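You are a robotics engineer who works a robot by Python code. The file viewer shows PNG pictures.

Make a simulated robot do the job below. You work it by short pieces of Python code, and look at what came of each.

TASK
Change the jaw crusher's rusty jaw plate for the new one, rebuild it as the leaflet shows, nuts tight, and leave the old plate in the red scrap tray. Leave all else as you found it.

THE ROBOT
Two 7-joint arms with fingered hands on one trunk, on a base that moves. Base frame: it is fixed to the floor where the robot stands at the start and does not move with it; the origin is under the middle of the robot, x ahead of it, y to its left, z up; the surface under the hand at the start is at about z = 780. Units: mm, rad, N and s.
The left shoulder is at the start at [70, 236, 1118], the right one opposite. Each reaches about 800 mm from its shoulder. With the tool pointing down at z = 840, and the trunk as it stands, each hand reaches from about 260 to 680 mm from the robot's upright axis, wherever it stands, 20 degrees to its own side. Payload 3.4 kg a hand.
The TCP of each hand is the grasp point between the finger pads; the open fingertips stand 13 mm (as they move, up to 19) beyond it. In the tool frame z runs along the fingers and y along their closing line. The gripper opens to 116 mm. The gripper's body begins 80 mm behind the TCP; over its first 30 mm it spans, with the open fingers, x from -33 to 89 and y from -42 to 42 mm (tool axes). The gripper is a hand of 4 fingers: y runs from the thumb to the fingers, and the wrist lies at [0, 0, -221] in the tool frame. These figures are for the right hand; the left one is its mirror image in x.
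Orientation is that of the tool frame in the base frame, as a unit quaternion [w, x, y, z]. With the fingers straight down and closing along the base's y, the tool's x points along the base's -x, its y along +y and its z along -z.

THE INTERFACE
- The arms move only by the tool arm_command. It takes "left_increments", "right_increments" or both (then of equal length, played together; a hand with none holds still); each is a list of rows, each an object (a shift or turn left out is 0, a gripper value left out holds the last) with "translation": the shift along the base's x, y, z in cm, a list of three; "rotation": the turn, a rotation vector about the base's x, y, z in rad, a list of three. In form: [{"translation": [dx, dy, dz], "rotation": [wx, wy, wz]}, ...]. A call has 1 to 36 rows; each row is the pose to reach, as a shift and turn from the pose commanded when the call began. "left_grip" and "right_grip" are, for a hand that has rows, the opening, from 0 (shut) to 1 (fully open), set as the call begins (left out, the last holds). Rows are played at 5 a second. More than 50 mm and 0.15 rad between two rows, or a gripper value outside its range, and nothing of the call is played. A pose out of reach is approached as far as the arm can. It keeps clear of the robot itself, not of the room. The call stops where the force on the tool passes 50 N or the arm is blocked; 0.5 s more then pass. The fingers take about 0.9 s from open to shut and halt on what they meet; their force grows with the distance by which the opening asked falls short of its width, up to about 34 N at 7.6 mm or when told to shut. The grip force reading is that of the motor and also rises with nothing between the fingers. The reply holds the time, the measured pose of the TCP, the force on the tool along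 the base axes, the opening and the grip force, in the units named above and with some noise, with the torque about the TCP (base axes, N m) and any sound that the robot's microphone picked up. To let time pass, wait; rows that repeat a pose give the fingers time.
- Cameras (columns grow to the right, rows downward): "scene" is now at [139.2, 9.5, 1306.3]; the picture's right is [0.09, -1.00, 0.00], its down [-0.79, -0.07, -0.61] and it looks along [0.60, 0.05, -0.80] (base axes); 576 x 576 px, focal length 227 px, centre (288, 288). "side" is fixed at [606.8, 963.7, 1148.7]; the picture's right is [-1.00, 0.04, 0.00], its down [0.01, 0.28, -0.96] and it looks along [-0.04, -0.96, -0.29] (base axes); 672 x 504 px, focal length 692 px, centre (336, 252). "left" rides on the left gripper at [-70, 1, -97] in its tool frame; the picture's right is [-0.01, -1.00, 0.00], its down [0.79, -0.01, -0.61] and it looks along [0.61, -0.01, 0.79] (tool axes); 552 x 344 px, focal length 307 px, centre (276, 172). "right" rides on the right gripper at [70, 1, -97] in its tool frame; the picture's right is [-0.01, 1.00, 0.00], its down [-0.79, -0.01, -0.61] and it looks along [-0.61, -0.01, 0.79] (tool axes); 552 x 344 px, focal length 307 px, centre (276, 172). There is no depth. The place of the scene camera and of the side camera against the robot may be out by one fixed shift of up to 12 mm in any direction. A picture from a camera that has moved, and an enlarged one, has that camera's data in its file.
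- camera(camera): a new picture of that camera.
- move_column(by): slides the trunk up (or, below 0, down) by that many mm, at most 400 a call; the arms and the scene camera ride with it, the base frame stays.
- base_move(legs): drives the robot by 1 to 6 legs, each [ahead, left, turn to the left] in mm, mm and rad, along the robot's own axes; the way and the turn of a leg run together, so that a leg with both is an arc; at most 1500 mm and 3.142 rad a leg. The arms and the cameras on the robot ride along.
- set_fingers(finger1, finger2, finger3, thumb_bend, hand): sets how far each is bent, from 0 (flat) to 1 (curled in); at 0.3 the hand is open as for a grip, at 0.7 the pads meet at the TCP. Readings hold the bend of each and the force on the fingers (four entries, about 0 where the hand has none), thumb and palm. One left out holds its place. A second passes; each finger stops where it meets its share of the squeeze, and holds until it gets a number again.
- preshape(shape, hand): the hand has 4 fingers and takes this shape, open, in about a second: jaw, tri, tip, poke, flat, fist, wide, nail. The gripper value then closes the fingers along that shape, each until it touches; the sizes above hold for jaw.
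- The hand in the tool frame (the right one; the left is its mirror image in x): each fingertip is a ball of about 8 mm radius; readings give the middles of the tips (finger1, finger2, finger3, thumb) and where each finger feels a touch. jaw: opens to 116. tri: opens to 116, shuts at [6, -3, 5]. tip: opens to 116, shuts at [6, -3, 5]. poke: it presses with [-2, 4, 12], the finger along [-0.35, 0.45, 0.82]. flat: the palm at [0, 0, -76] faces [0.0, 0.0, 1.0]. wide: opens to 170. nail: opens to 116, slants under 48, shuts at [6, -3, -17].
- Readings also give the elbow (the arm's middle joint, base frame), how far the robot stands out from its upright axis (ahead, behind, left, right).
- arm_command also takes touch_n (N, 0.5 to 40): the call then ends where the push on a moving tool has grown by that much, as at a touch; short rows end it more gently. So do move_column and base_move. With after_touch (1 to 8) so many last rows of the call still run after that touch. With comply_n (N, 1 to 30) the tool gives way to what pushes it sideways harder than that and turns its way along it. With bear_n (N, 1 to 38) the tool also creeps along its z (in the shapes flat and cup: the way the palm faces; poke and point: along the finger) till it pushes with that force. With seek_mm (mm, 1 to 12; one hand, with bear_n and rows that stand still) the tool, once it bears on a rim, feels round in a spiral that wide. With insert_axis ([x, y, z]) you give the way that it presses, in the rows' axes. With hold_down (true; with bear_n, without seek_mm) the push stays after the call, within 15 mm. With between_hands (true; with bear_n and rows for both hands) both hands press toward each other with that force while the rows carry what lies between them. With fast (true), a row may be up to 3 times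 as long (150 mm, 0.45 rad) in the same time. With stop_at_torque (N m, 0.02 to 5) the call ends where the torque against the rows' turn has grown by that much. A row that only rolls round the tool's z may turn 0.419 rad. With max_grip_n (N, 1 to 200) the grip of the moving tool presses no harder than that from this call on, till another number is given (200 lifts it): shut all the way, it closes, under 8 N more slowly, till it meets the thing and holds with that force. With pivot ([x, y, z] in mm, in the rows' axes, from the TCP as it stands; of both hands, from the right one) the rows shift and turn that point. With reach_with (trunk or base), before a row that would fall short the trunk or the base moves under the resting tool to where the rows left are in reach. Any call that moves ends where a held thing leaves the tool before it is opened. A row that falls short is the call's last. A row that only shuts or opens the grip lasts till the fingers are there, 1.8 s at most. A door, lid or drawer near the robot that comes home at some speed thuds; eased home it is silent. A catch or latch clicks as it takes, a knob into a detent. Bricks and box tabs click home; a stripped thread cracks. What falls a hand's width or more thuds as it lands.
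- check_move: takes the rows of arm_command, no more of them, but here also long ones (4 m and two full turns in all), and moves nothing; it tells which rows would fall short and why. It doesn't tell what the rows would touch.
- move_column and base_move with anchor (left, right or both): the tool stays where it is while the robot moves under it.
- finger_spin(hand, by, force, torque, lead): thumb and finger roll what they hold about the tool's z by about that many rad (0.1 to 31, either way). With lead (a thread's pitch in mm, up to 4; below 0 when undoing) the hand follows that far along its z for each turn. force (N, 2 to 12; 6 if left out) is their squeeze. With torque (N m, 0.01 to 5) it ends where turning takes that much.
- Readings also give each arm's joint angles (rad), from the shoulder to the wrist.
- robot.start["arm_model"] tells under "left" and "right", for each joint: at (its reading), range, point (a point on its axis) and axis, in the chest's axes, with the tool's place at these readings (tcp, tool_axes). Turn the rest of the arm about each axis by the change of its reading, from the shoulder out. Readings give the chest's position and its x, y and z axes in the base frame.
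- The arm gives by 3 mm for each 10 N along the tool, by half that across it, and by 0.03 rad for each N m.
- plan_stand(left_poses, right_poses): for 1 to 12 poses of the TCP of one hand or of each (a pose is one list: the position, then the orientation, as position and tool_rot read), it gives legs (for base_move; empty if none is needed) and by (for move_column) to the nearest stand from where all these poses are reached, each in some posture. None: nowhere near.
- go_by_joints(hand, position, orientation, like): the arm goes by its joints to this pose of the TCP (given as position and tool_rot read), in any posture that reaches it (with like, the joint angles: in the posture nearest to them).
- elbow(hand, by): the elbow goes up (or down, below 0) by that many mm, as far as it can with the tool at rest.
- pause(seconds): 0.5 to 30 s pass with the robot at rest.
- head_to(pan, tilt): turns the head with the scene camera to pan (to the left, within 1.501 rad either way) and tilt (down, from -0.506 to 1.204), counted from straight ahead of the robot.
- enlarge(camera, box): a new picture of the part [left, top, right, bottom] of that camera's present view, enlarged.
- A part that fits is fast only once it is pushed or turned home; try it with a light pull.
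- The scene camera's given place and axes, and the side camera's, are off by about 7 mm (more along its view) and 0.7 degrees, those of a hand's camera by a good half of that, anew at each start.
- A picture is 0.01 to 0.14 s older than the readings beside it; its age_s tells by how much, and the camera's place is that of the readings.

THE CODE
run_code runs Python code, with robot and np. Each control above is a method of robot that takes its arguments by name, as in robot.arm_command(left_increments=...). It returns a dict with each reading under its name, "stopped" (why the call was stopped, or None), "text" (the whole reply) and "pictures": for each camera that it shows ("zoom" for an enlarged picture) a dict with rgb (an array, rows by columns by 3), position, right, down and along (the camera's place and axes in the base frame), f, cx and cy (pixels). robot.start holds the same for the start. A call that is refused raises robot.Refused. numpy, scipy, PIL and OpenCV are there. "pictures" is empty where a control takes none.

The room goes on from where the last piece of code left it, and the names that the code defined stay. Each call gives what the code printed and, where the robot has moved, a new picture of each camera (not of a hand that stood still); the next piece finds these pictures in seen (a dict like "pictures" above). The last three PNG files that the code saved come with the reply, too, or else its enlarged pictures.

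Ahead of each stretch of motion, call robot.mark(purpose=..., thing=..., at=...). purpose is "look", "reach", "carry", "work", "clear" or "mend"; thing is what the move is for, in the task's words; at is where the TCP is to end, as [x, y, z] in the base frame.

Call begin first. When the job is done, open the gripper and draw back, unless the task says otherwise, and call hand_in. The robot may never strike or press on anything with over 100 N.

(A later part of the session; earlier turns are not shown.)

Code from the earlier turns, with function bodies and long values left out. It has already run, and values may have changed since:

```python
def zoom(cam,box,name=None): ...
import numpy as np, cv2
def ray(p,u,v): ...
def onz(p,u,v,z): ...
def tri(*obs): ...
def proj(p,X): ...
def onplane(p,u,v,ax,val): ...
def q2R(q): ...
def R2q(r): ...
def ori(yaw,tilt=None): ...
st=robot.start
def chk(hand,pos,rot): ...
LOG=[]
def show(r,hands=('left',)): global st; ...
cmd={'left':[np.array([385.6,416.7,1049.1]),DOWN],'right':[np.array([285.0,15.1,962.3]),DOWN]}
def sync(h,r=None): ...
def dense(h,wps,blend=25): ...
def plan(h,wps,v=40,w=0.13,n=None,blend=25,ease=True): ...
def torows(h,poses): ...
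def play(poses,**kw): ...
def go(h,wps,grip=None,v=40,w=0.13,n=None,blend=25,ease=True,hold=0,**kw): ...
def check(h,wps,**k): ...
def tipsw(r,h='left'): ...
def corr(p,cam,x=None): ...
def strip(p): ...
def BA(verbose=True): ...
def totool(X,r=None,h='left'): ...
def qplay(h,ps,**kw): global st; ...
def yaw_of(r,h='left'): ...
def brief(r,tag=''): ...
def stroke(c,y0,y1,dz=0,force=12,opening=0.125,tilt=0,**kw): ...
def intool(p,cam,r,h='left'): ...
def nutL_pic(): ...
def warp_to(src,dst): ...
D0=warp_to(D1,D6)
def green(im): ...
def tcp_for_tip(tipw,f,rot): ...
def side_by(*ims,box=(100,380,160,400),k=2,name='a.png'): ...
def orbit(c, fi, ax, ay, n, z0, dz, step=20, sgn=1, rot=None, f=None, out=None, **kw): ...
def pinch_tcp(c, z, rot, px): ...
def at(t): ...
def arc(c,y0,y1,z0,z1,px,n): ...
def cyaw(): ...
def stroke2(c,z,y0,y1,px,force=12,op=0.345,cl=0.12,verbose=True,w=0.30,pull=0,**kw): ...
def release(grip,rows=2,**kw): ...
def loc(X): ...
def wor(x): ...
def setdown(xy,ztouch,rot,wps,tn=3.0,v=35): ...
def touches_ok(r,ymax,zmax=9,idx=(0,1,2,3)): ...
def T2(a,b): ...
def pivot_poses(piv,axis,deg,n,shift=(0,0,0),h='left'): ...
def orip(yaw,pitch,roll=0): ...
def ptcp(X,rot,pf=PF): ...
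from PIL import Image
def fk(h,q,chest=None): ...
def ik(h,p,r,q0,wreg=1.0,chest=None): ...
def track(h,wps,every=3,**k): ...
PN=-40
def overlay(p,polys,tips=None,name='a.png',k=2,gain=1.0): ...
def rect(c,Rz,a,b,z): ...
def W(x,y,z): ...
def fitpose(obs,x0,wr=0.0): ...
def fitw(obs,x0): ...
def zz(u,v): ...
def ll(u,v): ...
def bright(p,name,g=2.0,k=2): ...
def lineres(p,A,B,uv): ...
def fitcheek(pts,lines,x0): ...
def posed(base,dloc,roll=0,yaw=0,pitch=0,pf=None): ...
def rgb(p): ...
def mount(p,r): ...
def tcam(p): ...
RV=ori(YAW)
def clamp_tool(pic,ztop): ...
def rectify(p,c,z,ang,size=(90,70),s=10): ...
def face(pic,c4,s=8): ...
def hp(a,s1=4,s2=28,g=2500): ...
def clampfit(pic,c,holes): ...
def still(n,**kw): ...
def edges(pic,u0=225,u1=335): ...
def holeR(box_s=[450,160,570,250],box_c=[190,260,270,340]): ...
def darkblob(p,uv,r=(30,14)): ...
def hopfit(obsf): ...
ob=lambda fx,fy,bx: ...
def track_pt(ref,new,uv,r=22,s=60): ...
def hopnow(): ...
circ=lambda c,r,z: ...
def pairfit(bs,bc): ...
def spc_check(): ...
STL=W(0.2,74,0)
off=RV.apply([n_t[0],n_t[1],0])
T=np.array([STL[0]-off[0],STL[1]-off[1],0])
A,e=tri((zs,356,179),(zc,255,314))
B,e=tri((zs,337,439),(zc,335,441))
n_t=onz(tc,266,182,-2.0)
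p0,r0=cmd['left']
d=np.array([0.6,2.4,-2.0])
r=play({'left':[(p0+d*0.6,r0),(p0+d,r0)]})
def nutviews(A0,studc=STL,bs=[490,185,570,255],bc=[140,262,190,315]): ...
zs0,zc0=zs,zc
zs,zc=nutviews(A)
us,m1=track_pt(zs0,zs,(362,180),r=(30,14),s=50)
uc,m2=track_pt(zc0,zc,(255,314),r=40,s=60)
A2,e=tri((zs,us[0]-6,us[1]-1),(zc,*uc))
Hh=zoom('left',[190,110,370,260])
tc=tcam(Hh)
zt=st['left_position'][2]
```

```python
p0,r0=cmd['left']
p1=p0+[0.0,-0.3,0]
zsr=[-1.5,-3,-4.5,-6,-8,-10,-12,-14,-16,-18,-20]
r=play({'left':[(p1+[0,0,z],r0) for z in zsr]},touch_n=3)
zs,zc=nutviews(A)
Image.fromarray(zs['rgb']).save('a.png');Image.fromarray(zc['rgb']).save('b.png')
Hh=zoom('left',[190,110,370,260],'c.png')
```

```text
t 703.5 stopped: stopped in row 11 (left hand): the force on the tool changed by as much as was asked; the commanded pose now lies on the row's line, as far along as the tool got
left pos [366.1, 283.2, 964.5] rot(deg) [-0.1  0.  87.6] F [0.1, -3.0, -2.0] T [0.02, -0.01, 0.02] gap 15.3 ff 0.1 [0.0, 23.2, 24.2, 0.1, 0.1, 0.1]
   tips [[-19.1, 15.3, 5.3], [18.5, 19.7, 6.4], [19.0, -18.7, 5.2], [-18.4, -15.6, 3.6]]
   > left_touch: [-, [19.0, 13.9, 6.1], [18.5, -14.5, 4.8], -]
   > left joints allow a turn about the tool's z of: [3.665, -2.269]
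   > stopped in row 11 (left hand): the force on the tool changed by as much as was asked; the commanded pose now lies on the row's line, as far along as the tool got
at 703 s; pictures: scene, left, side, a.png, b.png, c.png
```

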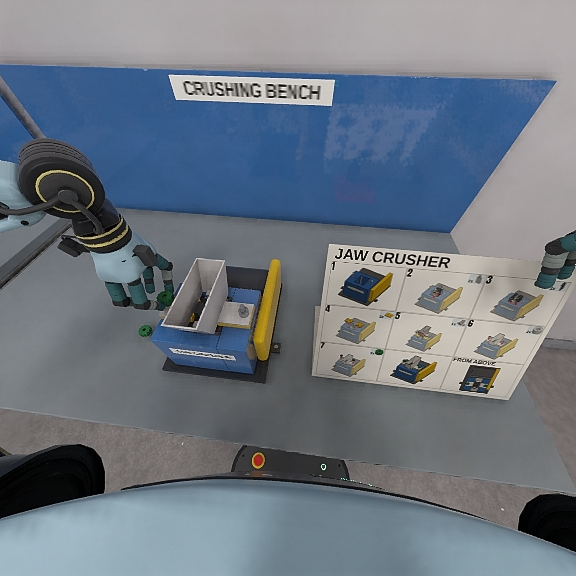

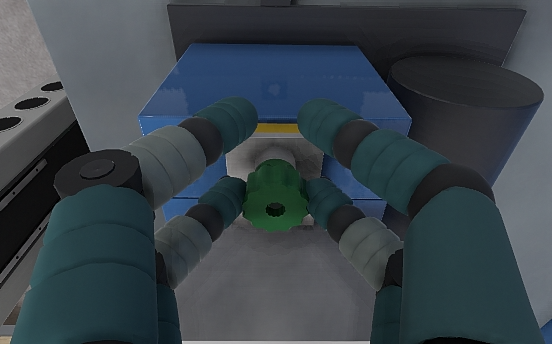

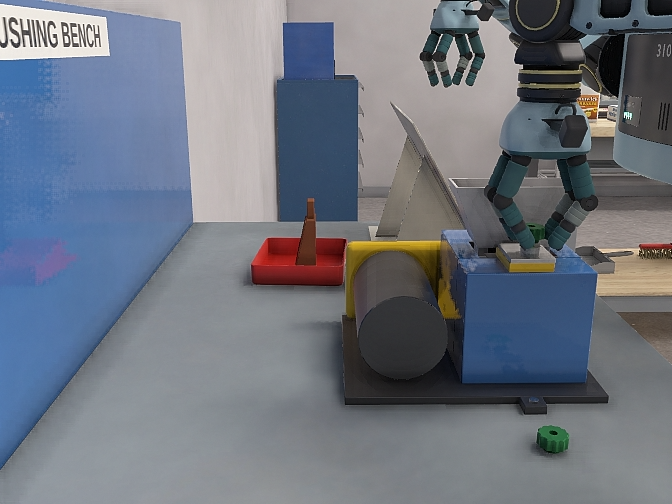

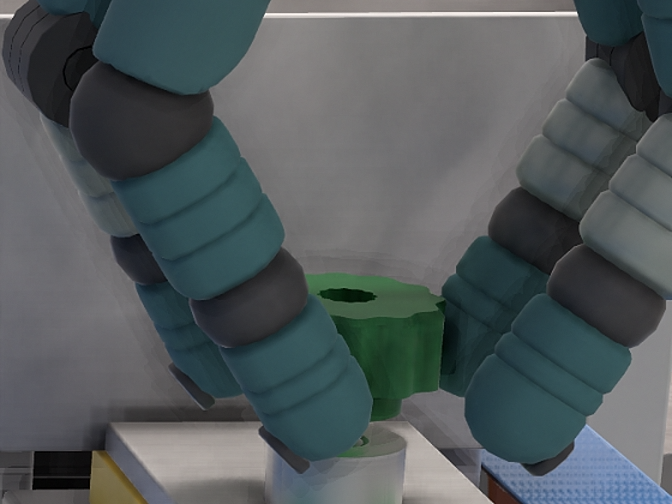

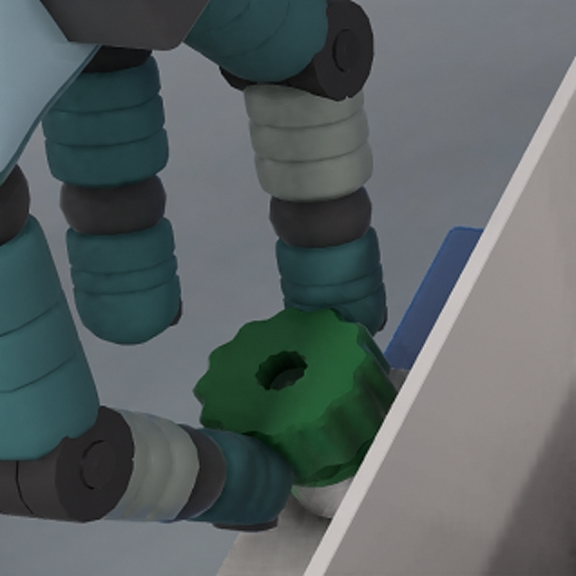

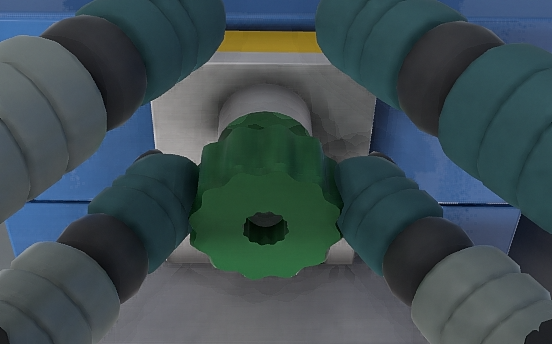

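```python
A,e=tri((zs,348,295),(zc,281,371));print('nut top',A,e)
D0c=corr(D0,'side')
overlay(D0c,[circ(STL,14,960.5),circ(STL,14,948.5),circ(STL,4,962),circ(STL,9.4,944)],name='a.png',k=2,gain=1.3)
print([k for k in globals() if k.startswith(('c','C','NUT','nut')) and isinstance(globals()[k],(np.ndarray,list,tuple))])
for k in ('c','cL','cR','cn'):
    if k in globals(): print(k,globals()[k])
print(cmd['left'][0],cyaw())
```

```text
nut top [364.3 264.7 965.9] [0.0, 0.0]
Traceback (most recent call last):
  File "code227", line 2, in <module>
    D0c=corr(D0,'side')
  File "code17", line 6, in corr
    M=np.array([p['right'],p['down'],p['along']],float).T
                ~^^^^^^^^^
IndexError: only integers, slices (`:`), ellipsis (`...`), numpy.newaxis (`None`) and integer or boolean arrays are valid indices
at 703 s; pictures: none, as the robot has not moved
```

```python
print(type(D0),getattr(D0,'shape',None))
pn=zoom('side',[490,205,590,280]);D0c=corr(pn,'side');D0c=dict(D0c);D0c['rgb']=np.array(D0).astype('uint8')
overlay(D0c,[circ(STL,14,960.5),circ(STL,14,948.5),circ(STL,4,962),circ(STL,9.4,944)],name='a.png',k=2,gain=1.3)
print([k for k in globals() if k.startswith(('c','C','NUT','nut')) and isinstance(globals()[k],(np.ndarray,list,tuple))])
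for k in ('c','cL','cR','cn'):
    if k in globals(): print(k,globals()[k])
print(cmd['left'][0],cyaw())
```

```text
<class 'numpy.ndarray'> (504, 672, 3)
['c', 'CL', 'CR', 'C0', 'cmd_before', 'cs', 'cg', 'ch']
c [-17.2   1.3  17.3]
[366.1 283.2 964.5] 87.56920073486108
at 703 s; pictures: a.png
```

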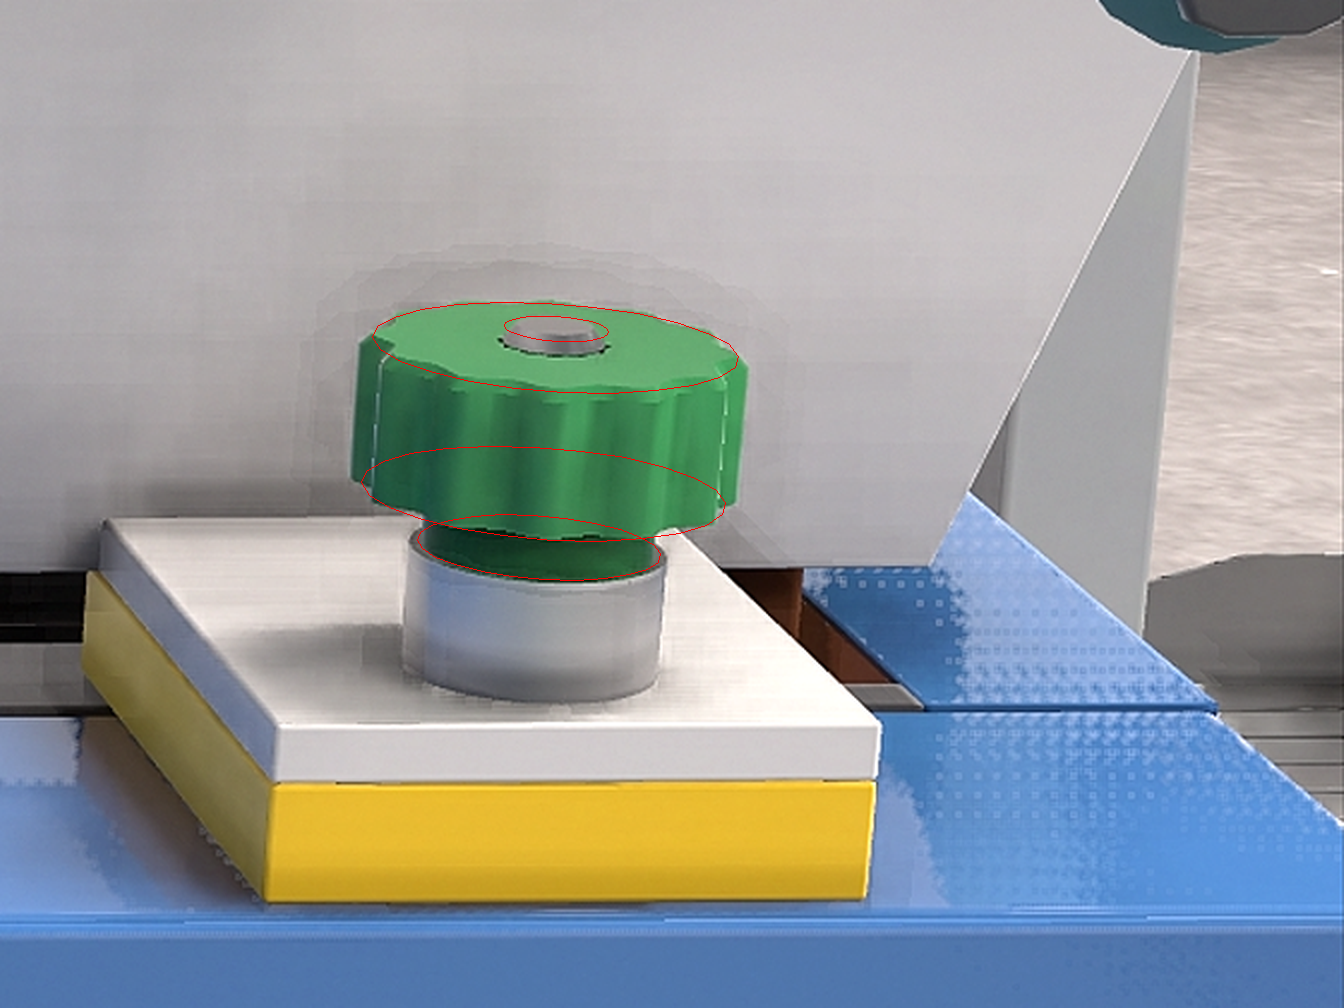

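```python
robot.mark(purpose='work',thing='left green nut',at=[377,278,959])
cN=np.array([364.6,263.6]);zN=960.2
def pc(r,px): # measured pinch centre
    return np.array(r['left_position'])+q2R(r['left_tool_rot']).apply([px,0,4.3])
r=stroke2(cN,zN,cyaw(),46.6,19,force=200,cl=0.12);print(pc(r,19))
P=[nutL_pic()]
for k in range(2):
    zN-=0.25
    r=stroke2(cN,zN,128.6,46.6,19,force=200,cl=0.165,op=0.345);print(pc(LOG[-2],19),pc(r,19))
    P.append(nutL_pic())
    if r['stopped']: break
for p,n in zip(P,'abc'): Image.fromarray(p['rgb']).save(n+'.png')
```

```text
t 704.8 [377.  277.9 965.7] yaw 46.8 F [3.6, -1.7, -4.3] T [0.05, -0.05, 0.1] gap 15.0 [0.0, 22.3, 25.4, 0.0, 0.0, 0.1]   
[364.  264.  961.4]
     t 709.1 [376.3 279.9 966.5] yaw 46.7 F [2.7, -0.7, 0.8] T [-0.01, -0.02, 0.06] gap 19.0 [0.0, 3.9, 6.8, 0.0, 0.0, 0.0]   
[362.9 264.5 962. ] [363.2 266.1 962.3]
     t 713.5 [377.3 277.8 967. ] yaw 46.4 F [0.4, 1.0, -1.8] T [0.04, -0.02, 0.07] gap 18.9 [0.0, 4.7, 5.6, 0.0, 0.1, 0.0]   
[364.2 264.7 961. ] [364.2 264.  962.7]
at 714 s; pictures: scene, left, side, a.png, b.png, c.png
```

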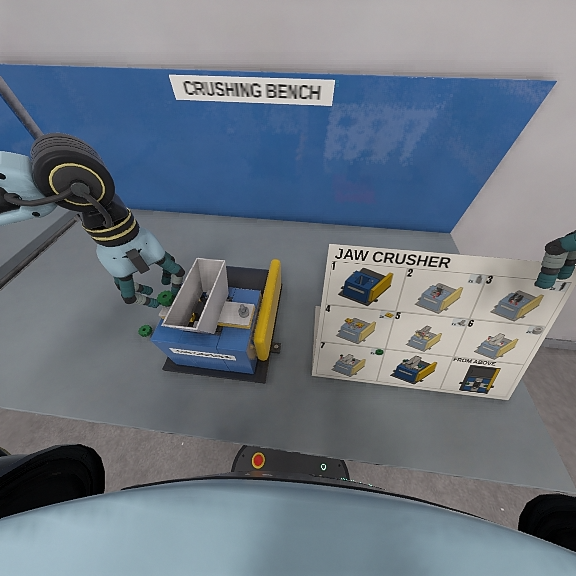

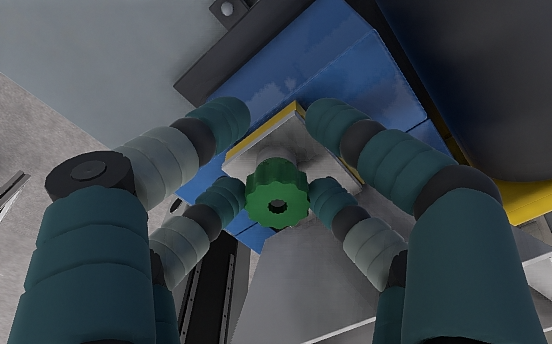

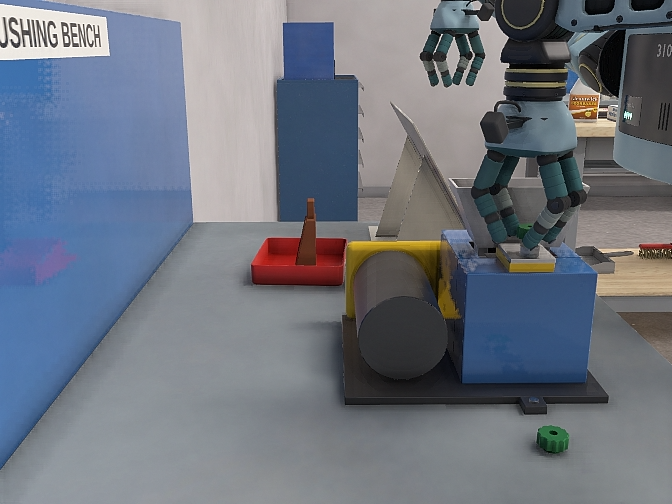

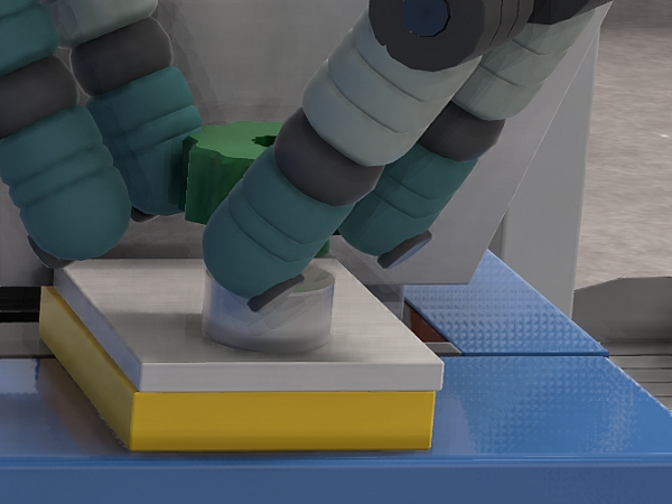

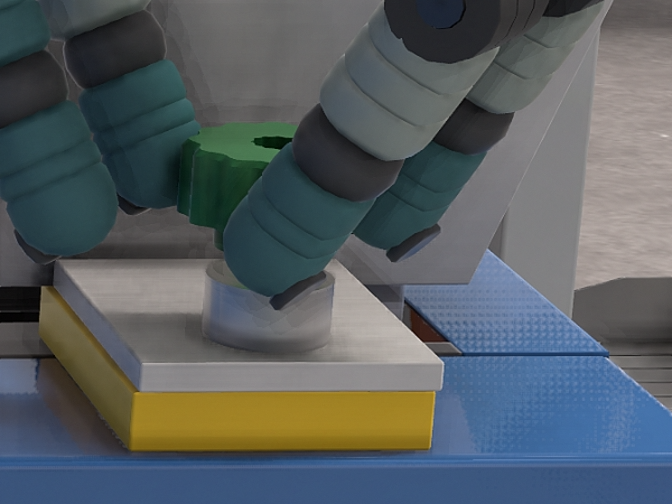

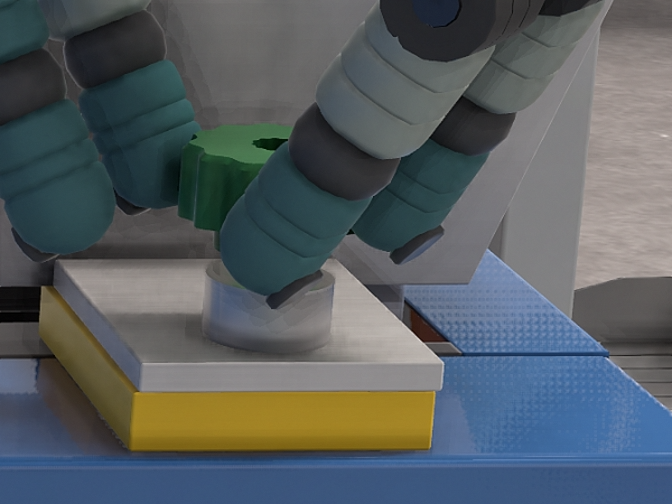

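```python
def topedge(rgb,c0=225,c1=280):
    a=np.array(rgb).astype(float);g=a[...,1]-0.5*(a[...,0]+a[...,2])
    out=[]
    for c in range(c0,c1):
        col=g[100:200,c];k=np.argmax(col>22)
        if k>0: out.append(100+k-1+(22-col[k-1])/(col[k]-col[k-1]))
    return np.median(out) if out else np.nan
E0=topedge(D0);print('tight',E0,[round(topedge(p['rgb']),1) for p in P])
SC=6.25
def gapL(): 
    global PN
    PN=nutL_pic();return (E0-topedge(PN['rgb']))/SC
zN-=2.7
for k in range(7):
    zN-=0.28
    r=stroke2(cN,zN,128.6,46.6,19,force=200,cl=0.165,op=0.345);print('   ',pc(LOG[-2],19),pc(r,19),'left to go %.2f'%gapL())
    if r['stopped']: break
Image.fromarray(PN['rgb']).save('a.png')
```

```text
tight 150.46428571428572 [np.float64(121.8), np.float64(122.6), np.float64(124.7)]
     t 717.6 [379.3 279.3 963.7] yaw 46.3 F [4.4, 2.1, 0.8] T [-0.03, -0.04, 0.1] gap 19.4 [0.0, 4.4, 7.0, 0.0, 0.0, 0.0]   
    [363.7 264.2 960.4] [366.2 265.6 959.4] left to go 3.84
     t 721.7 [377.2 278.2 963.6] yaw 46.2 F [1.2, -0.7, 1.5] T [-0.04, 0.02, 0.09] gap 19.1 [0.0, 4.1, 6.0, 0.1, 0.0, 0.1]   
    [363.2 264.8 959.7] [364.  264.5 959.3] left to go 3.63
     t 725.8 [377.2 278.9 963.2] yaw 46.5 F [2.4, 0.0, -1.7] T [0.02, -0.04, 0.05] gap 19.4 [0.0, 4.0, 5.2, 0.0, 0.1, 0.1]   
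    [365.2 264.8 957.8] [364.1 265.1 958.9] left to go 3.43
     t 729.9 [378.6 278.6 961.7] yaw 46.7 F [5.1, 3.2, 0.4] T [0.0, -0.03, 0.09] gap 19.6 [0.0, 4.5, 7.6, 0.1, 0.0, 0.1]   
    [361.7 264.5 958.7] [365.6 264.8 957.4] left to go 3.16
     t 734.2 [376.9 278.8 962. ] yaw 46.5 F [2.5, 0.2, -2.4] T [0.02, -0.07, 0.08] gap 19.1 [0.1, 3.6, 6.2, 0.0, 0.0, 0.0]   
    [362.6 266.6 957.6] [363.8 265.  957.7] left to go 2.98
     t 738.3 [378.2 280.  962.5] yaw 46.5 F [2.8, 0.7, -0.1] T [0.03, -0.01, 0.07] gap 19.7 [0.1, 4.3, 5.8, 0.0, 0.1, 0.0]   
    [362.5 265.8 958.3] [365.1 266.2 958.2] left to go 2.64
     t 742.7 [376.9 278.2 961.3] yaw 46.7 F [0.8, -2.1, -1.9] T [0.0, -0.04, 0.08] gap 20.2 [0.0, 3.8, 5.6, 0.1, 0.1, 0.0]   
    [364.6 264.7 957.3] [363.9 264.4 957. ] left to go 2.42
at 743 s; pictures: scene, left, side, a.png
```

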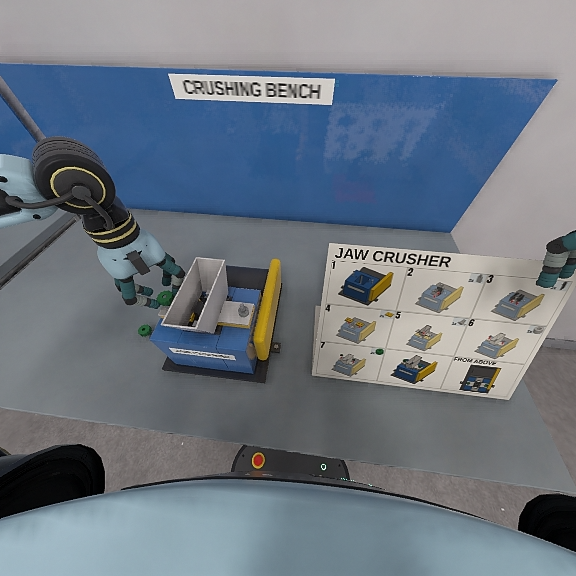

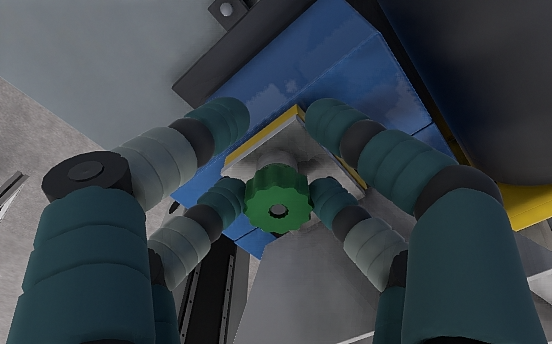

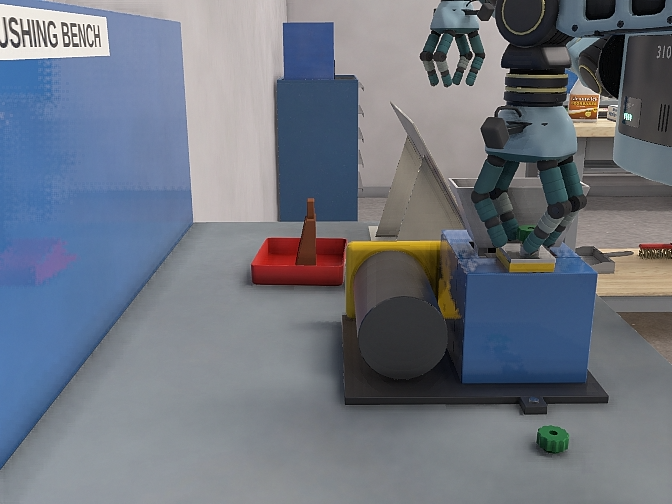

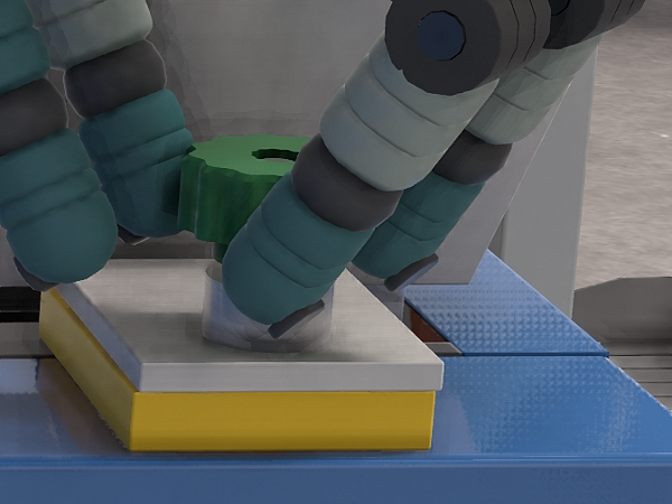

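```python
cN=cN+[0.6,0]
for k in range(9):
    zN-=0.25
    r=stroke2(cN,zN,128.6,46.6,19,force=200,cl=0.165,op=0.345);g=gapL();print('   ',pc(LOG[-2],19),pc(r,19),'left to go %.2f'%g)
    if r['stopped'] or g<0.42 or r['left_ft_torque'][2]>0.2: break
Image.fromarray(PN['rgb']).save('a.png')
```

```text
t 747.2 [378.  279.5 960.4] yaw 46.5 F [1.0, 0.3, 3.3] T [-0.04, 0.03, 0.02] gap 19.4 [0.0, 4.3, 5.1, 0.1, 0.0, 0.1]   
    [365.4 266.3 958.3] [364.9 265.7 956.2] left to go 2.17
     t 751.5 [379.6 279.4 961.1] yaw 46.4 F [3.0, 2.3, 0.4] T [-0.02, -0.03, 0.05] gap 19.9 [0.1, 4.5, 6.2, 0.1, 0.0, 0.1]   
    [364.1 266.5 959. ] [366.5 265.6 956.9] left to go 1.97
     t 755.8 [378.3 279.  959.9] yaw 46.7 F [-1.9, -0.7, -0.1] T [0.01, 0.03, 0.02] gap 19.0 [0.0, 5.1, 4.3, 0.0, 0.1, 0.0]   
    [365.3 265.5 957.9] [365.3 265.2 955.6] left to go 1.80
     t 760.1 [378.9 279.7 961. ] yaw 46.3 F [0.0, -1.6, 1.0] T [-0.01, -0.03, 0.06] gap 18.6 [0.0, 5.0, 5.4, 0.0, 0.1, 0.0]   
    [365.3 265.9 956. ] [365.8 266.  956.7] left to go 1.39
     t 764.4 [379.3 281.1 959.6] yaw 46.5 F [2.0, 0.2, 1.7] T [-0.06, -0.03, 0.05] gap 18.7 [0.1, 2.8, 5.1, 0.0, 0.0, 0.0]   
    [365.1 264.1 956.6] [366.2 267.3 955.3] left to go 1.22
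     t 768.7 [376.8 279.3 959.8] yaw 46.4 F [1.5, -2.0, 2.1] T [-0.04, 0.0, 0.04] gap 20.0 [0.1, 4.3, 6.0, 0.0, 0.0, 0.0]   
    [364.5 264.7 955.3] [363.7 265.5 955.5] left to go 0.93
     t 773.0 [378.1 279.6 960.8] yaw 46.5 F [2.7, -1.2, -0.2] T [0.04, 0.02, 0.03] gap 19.5 [0.0, 4.2, 6.0, 0.1, 0.0, 0.1]   
    [363.9 265.9 955.5] [365.  265.8 956.6] left to go 0.69
     t 777.3 [377.6 280.4 959. ] yaw 46.4 F [3.2, 1.0, 2.8] T [-0.04, -0.02, 0.06] gap 19.4 [0.0, 3.0, 5.8, 0.0, 0.0, 0.0]   
    [364.4 266.2 955.1] [364.5 266.6 954.7] left to go 0.47
     t 781.6 [378.7 278.3 959.6] yaw 46.7 F [-0.5, -2.4, -0.7] T [-0.04, 0.0, 0.06] gap 19.8 [0.0, 4.1, 5.3, 0.0, 0.0, 0.0]   
    [364.3 264.9 954.8] [365.7 264.5 955.3] left to go 0.29
at 782 s; pictures: scene, side, a.png
```

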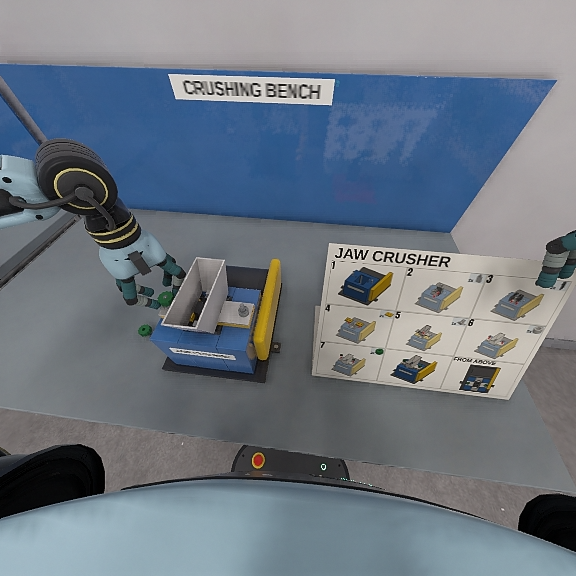

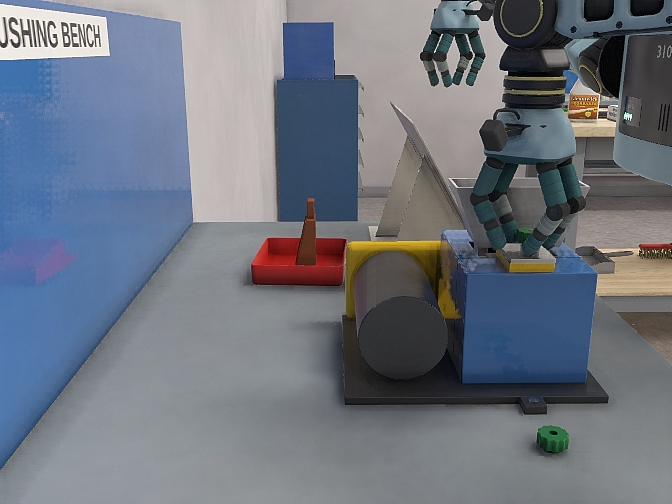

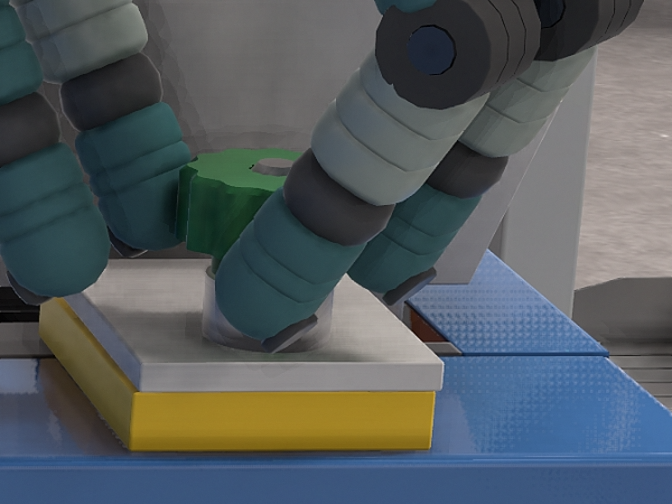

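```python
def tnut(r,px):
    rot=q2R(r['left_tool_rot']);a=rot.apply([px,0,4.3])/1000;F=np.array(r['left_contact_force'])
    return r['left_ft_torque'][2]-np.cross(a,F)[2]
def final_stroke(c,z,y0,y1,px,tq=0.4,cl=0.10,op=0.345,w=0.11,wait=4):
    n=int(np.ceil(abs(np.radians(y0-cyaw()))/0.30-1e-3))
    if n:
        zc_=(cmd['left'][0]+cmd['left'][1].apply([px,0,4.3]))[2]
        r=qplay('left',arc(c,cyaw(),y0,zc_,z,px,n),left_grip=op,fast=True)
        if r['stopped']: brief(r,'back');return r
    n=int(np.ceil(abs(np.radians(y1-y0))/w))
    ps=[tuple(cmd['left'])]*wait+arc(c,y0,y1,z,z+1.25*(y1-y0)/360,px,n)
    r=qplay('left',ps,left_grip=cl,max_grip_n=200,stop_at_torque=tq)
    brief(r,'final');print('   nut torque %.3f'%tnut(r,px),pc(r,px))
    return r
cN=cN+[-0.3,-0.5];zN-=0.25
r=final_stroke(cN,zN,128.6,46.6,19)
print('left to go %.2f'%gapL());Image.fromarray(PN['rgb']).save('a.png')
print(r['text'])
```

```text
final t 792.2 [377.5 278.4 959.2] yaw 46.5 F [5.9, -3.7, -0.9] T [0.0, -0.07, 0.14] gap 20.1 [0.0, 28.4, 33.9, 0.0, 0.1, 0.1]   
   nut torque 0.010 [364.4 264.6 954.8]
left to go nan
time: 792.2
left_position: [377.5, 278.4, 959.2]
left_tool_rot: [0.002, -0.395, 0.919, 0.0]
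left_contact_force: [5.9, -3.7, -0.9]
left_ft_torque: [0.0, -0.07, 0.14]
left_finger_gap: 20.1
left_finger_force: 34.3
left_shape: tip
left_bend: [0.74, 0.63, 0.63, 0.66]
left_finger forces: [0.0, 28.4, 33.9, 0.0, 0.1, 0.1]
left_fingertips: [[-19.7, 2.0, -2.3], [19.9, 18.3, 4.1], [18.7, -18.9, 4.6], [-19.1, -6.9, -0.3]]
left_touch: [-, [18.0, 13.7, 3.6], [18.8, -13.7, 3.4], -]
left_joint angles: [-0.679, 1.894, 0.805, 2.208, -1.314, 1.496, 0.089]
left_elbow: [152.6, 486.3, 1193.4]
right_position: [331.9, -333.2, 1092.8]
right_tool_rot: [0.001, 0.503, 0.864, -0.003]
right_contact_force: [0.3, -0.3, 0.7]
right_ft_torque: [0.0, 0.0, 0.01]
right_finger_gap: 37.0
right_finger_force: 0.1
right_shape: jaw
right_bend: [0.57, 0.58, 0.57, 0.57]
right_finger forces: [0.1, 0.0, 0.1, 0.0, 0.0, 0.1]
right_fingertips: [[19.2, 25.5, 4.3], [-18.7, 26.4, 5.4], [-19.2, -25.8, 5.0], [18.9, -26.3, 3.6]]
right_joint angles: [2.513, 1.412, -1.895, 2.114, 2.025, -2.011, 0.26]
right_elbow: [120.8, -505.0, 1175.7]
left joints allow a turn about the tool's z of: [2.967, -2.967]
trunk travel left (down, up): [-632.0, 308.0]
robot x, y, heading: [-1.5, 0.0, 0.003]
stands out: [450.0, 263.0, 560.0, 569.0]
chest position: [3.3, -1.2, 1124.6]
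chest axes: [[1.0, -0.0001, -0.0029], [0.0001, 1.0, 0.0008], [0.0029, -0.0008, 1.0]]
head pan, tilt: [0.089, 0.918]
at 792 s; pictures: scene, side, a.png
```

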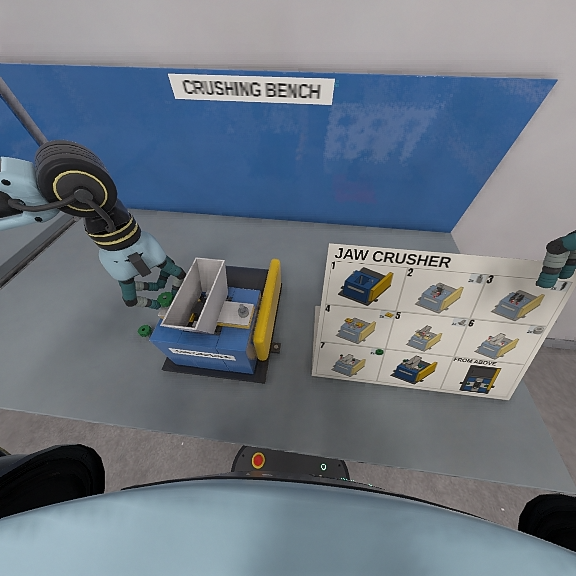

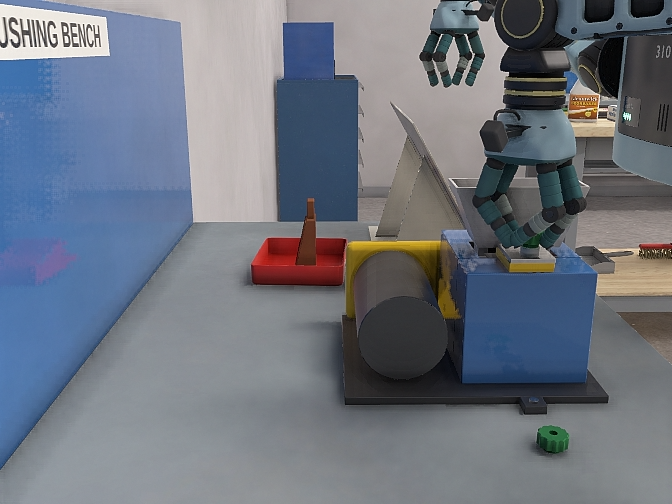

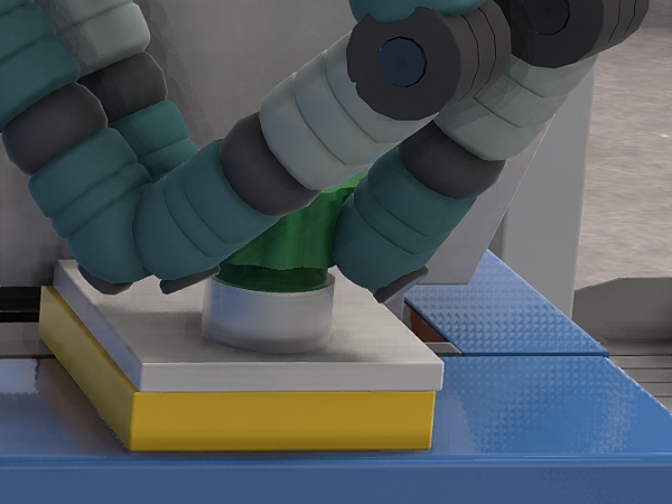

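```python
cN=cN+[0.4,-0.2];zN-=0.15
r=final_stroke(cN,zN,128.6,46.6,19,wait=3,w=0.13)
PN=nutL_pic();Image.fromarray(PN['rgb']).save('a.png')
print([l for l in r['text'].split('\n') if 'stop' in l or 'sound' in l or 'mean' in l])
```

```text
final t 804.3 [377.5 277.4 957.7] yaw 46.8 F [1.5, -3.9, -1.8] T [0.01, -0.08, 0.17] gap 19.1 [0.0, 29.7, 33.4, 0.0, 0.1, 0.0]   
   nut torque 0.098 [364.5 263.5 953.4]
[]
at 804 s; pictures: scene, side, a.png
```

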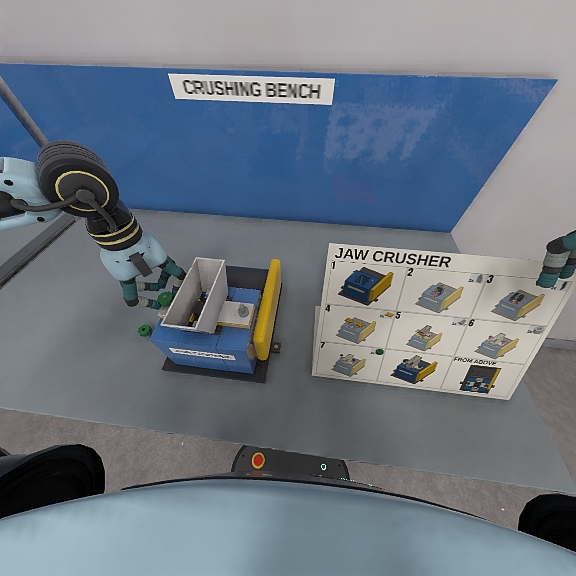

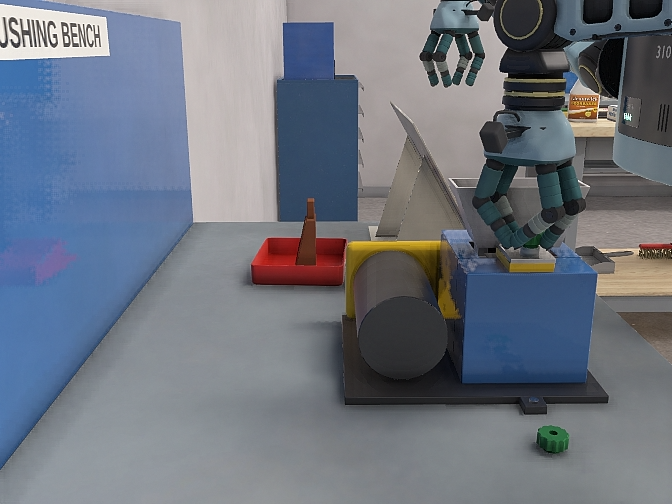

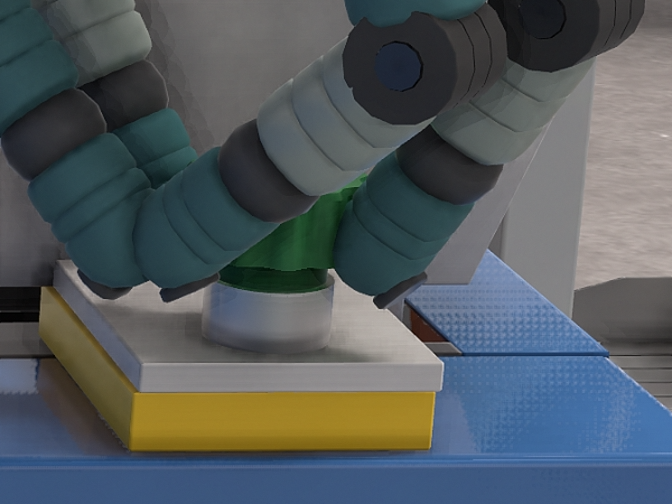

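```python
zN+=0.3
r=final_stroke(cN,zN,128.6,46.6,19,tq=0.35,wait=3,w=0.13)
PN=nutL_pic();Image.fromarray(PN['rgb']).save('a.png')
Hh=zoom('left',[190,130,370,280],'c.png')
print([l for l in r['text'].split('\n') if 'stop' in l or 'sound' in l or 'mean' in l or 'touch' in l or 'tips' in l])
```

```text
final t 816.8 [379.2 279.5 957.3] yaw 47.0 F [1.9, -1.0, -1.7] T [0.03, -0.02, 0.33] gap 20.4 [0.0, 29.6, 30.1, 0.0, 0.0, 0.0]   
   nut torque 0.291 [366.2 265.6 953.1]
['left_fingertips: [[-19.3, 3.5, -2.2], [19.0, 17.9, 3.6], [19.0, -18.9, 3.7], [-18.9, -6.7, -1.4]]', 'left_touch: [-, [18.6, 13.9, 3.5], [19.2, -14.5, 4.1], -]', 'right_fingertips: [[19.2, 25.5, 4.3], [-18.7, 26.4, 5.4], [-19.2, -25.8, 5.0], [18.9, -26.3, 3.6]]']
at 817 s; pictures: scene, side, a.png, c.png
```

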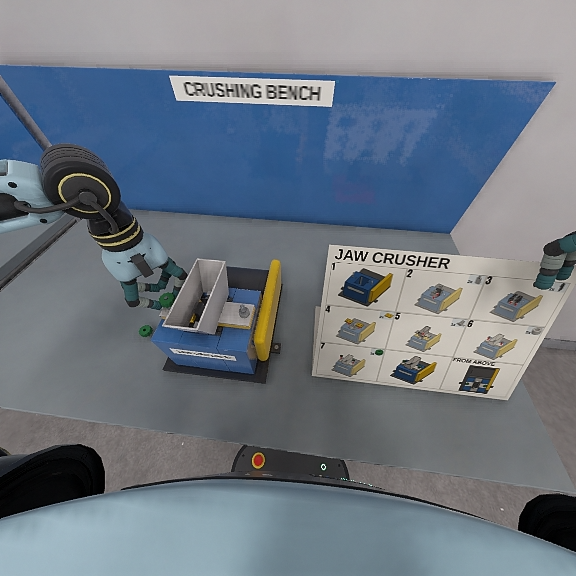

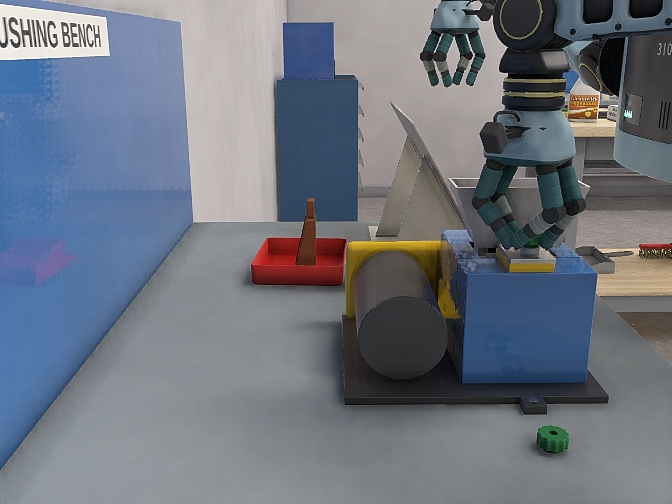

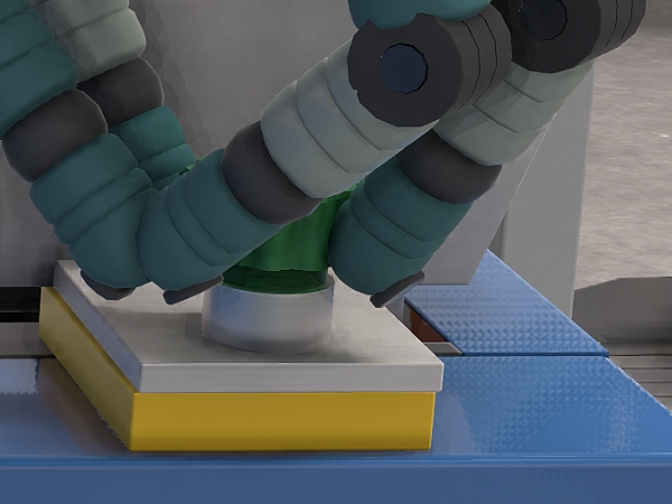

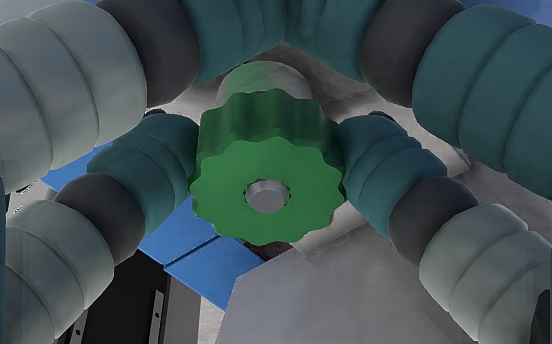

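```python
for i in (69,70,71,72,74,76): print(i,LOG[i]['time'],round(yaw_of(LOG[i]),1),round(tnut(LOG[i],-19),3),LOG[i]['left_contact_force'])
for i in (25,27,29): print(i,round(tnut(LOG[i],19),3))
a=np.array(D0).astype('uint8')[130:370,170:400];b=PN['rgb'][130:370,170:400]
im=np.concatenate([a,b],1);im=(255*(im/255.)**(1/1.5)).astype('uint8')
Image.fromarray(im).resize((im.shape[1]*3,im.shape[0]*3),Image.BICUBIC).save('a.png')
def prof(rgb,c0,c1,r0,r1): return np.array(rgb).astype(float)[r0:r1,c0:c1].mean(1)
for nm,im_ in (('D0',D0),('now',PN['rgb'])):
    print(nm,'body',np.round(prof(im_,282,300,262,278)[:,1]).astype(int))
    print(nm,'collar',np.round(prof(im_,270,296,284,298)[:,0]).astype(int))
    print(nm,'spacer foot',np.round(prof(im_,260,280,344,358)[:,0]).astype(int))
    print(nm,'flange',np.round(prof(im_,200,400,385,397)[:,2]).astype(int))
```

```text
69 196.5 49.4 0.008 [0.2, 0.4, 1.0]
70 198.5 55.4 0.001 [1.3, -1.9, 0.2]
71 199.3 63.2 -0.001 [-0.9, -1.7, -0.1]
72 201.6 125.5 -0.01 [-0.5, 0.7, -0.7]
74 206.0 126.8 -0.068 [-3.9, 1.0, 1.0]
76 210.6 126.4 0.003 [0.0, 0.3, 0.0]
25 -0.004
27 -0.063
29 -0.026
D0 body [ 99  99  99  98 105  90  57  41  55  51  51  53  56  59  60  61]
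D0 collar [ 25  24  24  25  28  31   5  79 147 128 134 115 111 115]
D0 spacer foot [ 76  76  76  76  74  73  66  80 101 109 118 117 123 133]
D0 flange [157 158 162 156 127  81  60  43  46  45  32  35]
now body [72 72 72 72 73 74 77 68 21 36 37 38 38 36 34 35]
now collar [ 14  14  15  18  21  20  18  26  19  47 104 134 128 125]
now spacer foot [67 66 65 64 64 63 62 62 61 61 65 69 68 72]
now flange [138 138 140 142 142 135 112  69  59  40  33  35]
at 817 s; pictures: a.png
```

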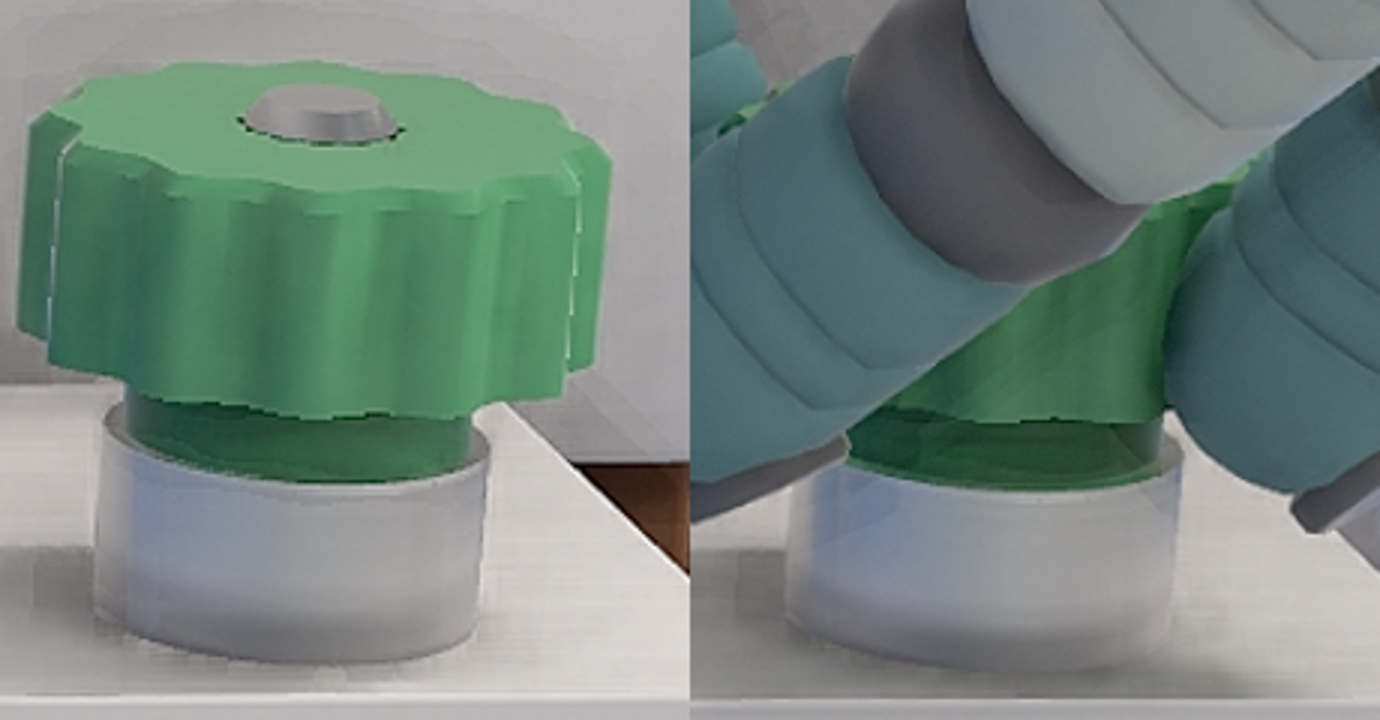

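```python
zN+=0.8
r=final_stroke(cN,zN,128.6,68.6,19,tq=0.42,wait=4,w=0.12)
PN=nutL_pic();Image.fromarray(PN['rgb']).save('a.png')
Hh=zoom('left',[190,130,370,280],'c.png')
print([l for l in r['text'].split('\n') if 'stop' in l or 'sound' in l or 'mean' in l or 'left_touch' in l])
for nm,im_ in (('now',PN['rgb']),):
    print(nm,'body',np.round(prof(im_,282,300,262,278)[:,1]).astype(int))
    print(nm,'collar',np.round(prof(im_,270,296,284,298)[:,0]).astype(int))
    print(nm,'flange',np.round(prof(im_,200,400,385,397)[:,2]).astype(int))
```

```text
final t 826.2 [371.5 282.8 959.7] yaw 70.1 F [0.1, -1.4, 2.5] T [-0.04, 0.02, 0.35] gap 15.5 [0.0, 20.4, 20.4, 0.0, 0.0, 0.0] stopped in row 13 (left hand): the torque grew by the amount asked; the commanded pose is now the measured one  
   nut torque 0.339 [365.  264.9 955.5]
['left_touch: [-, [17.8, 14.1, 4.4], [20.0, -14.3, 4.7], -]', 'stopped in row 13 (left hand): the torque grew by the amount asked; the commanded pose is now the measured one']
now body [71 71 71 71 71 71 70 71 70 70 70 70 70 70 70 69]
now collar [40 39 39 39 39 39 39 39 39 38 38 38 38 37]
now flange [133 133 135 137 137 133 114  69  61  41  33  35]
at 826 s; pictures: scene, left, side, a.png, c.png
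```

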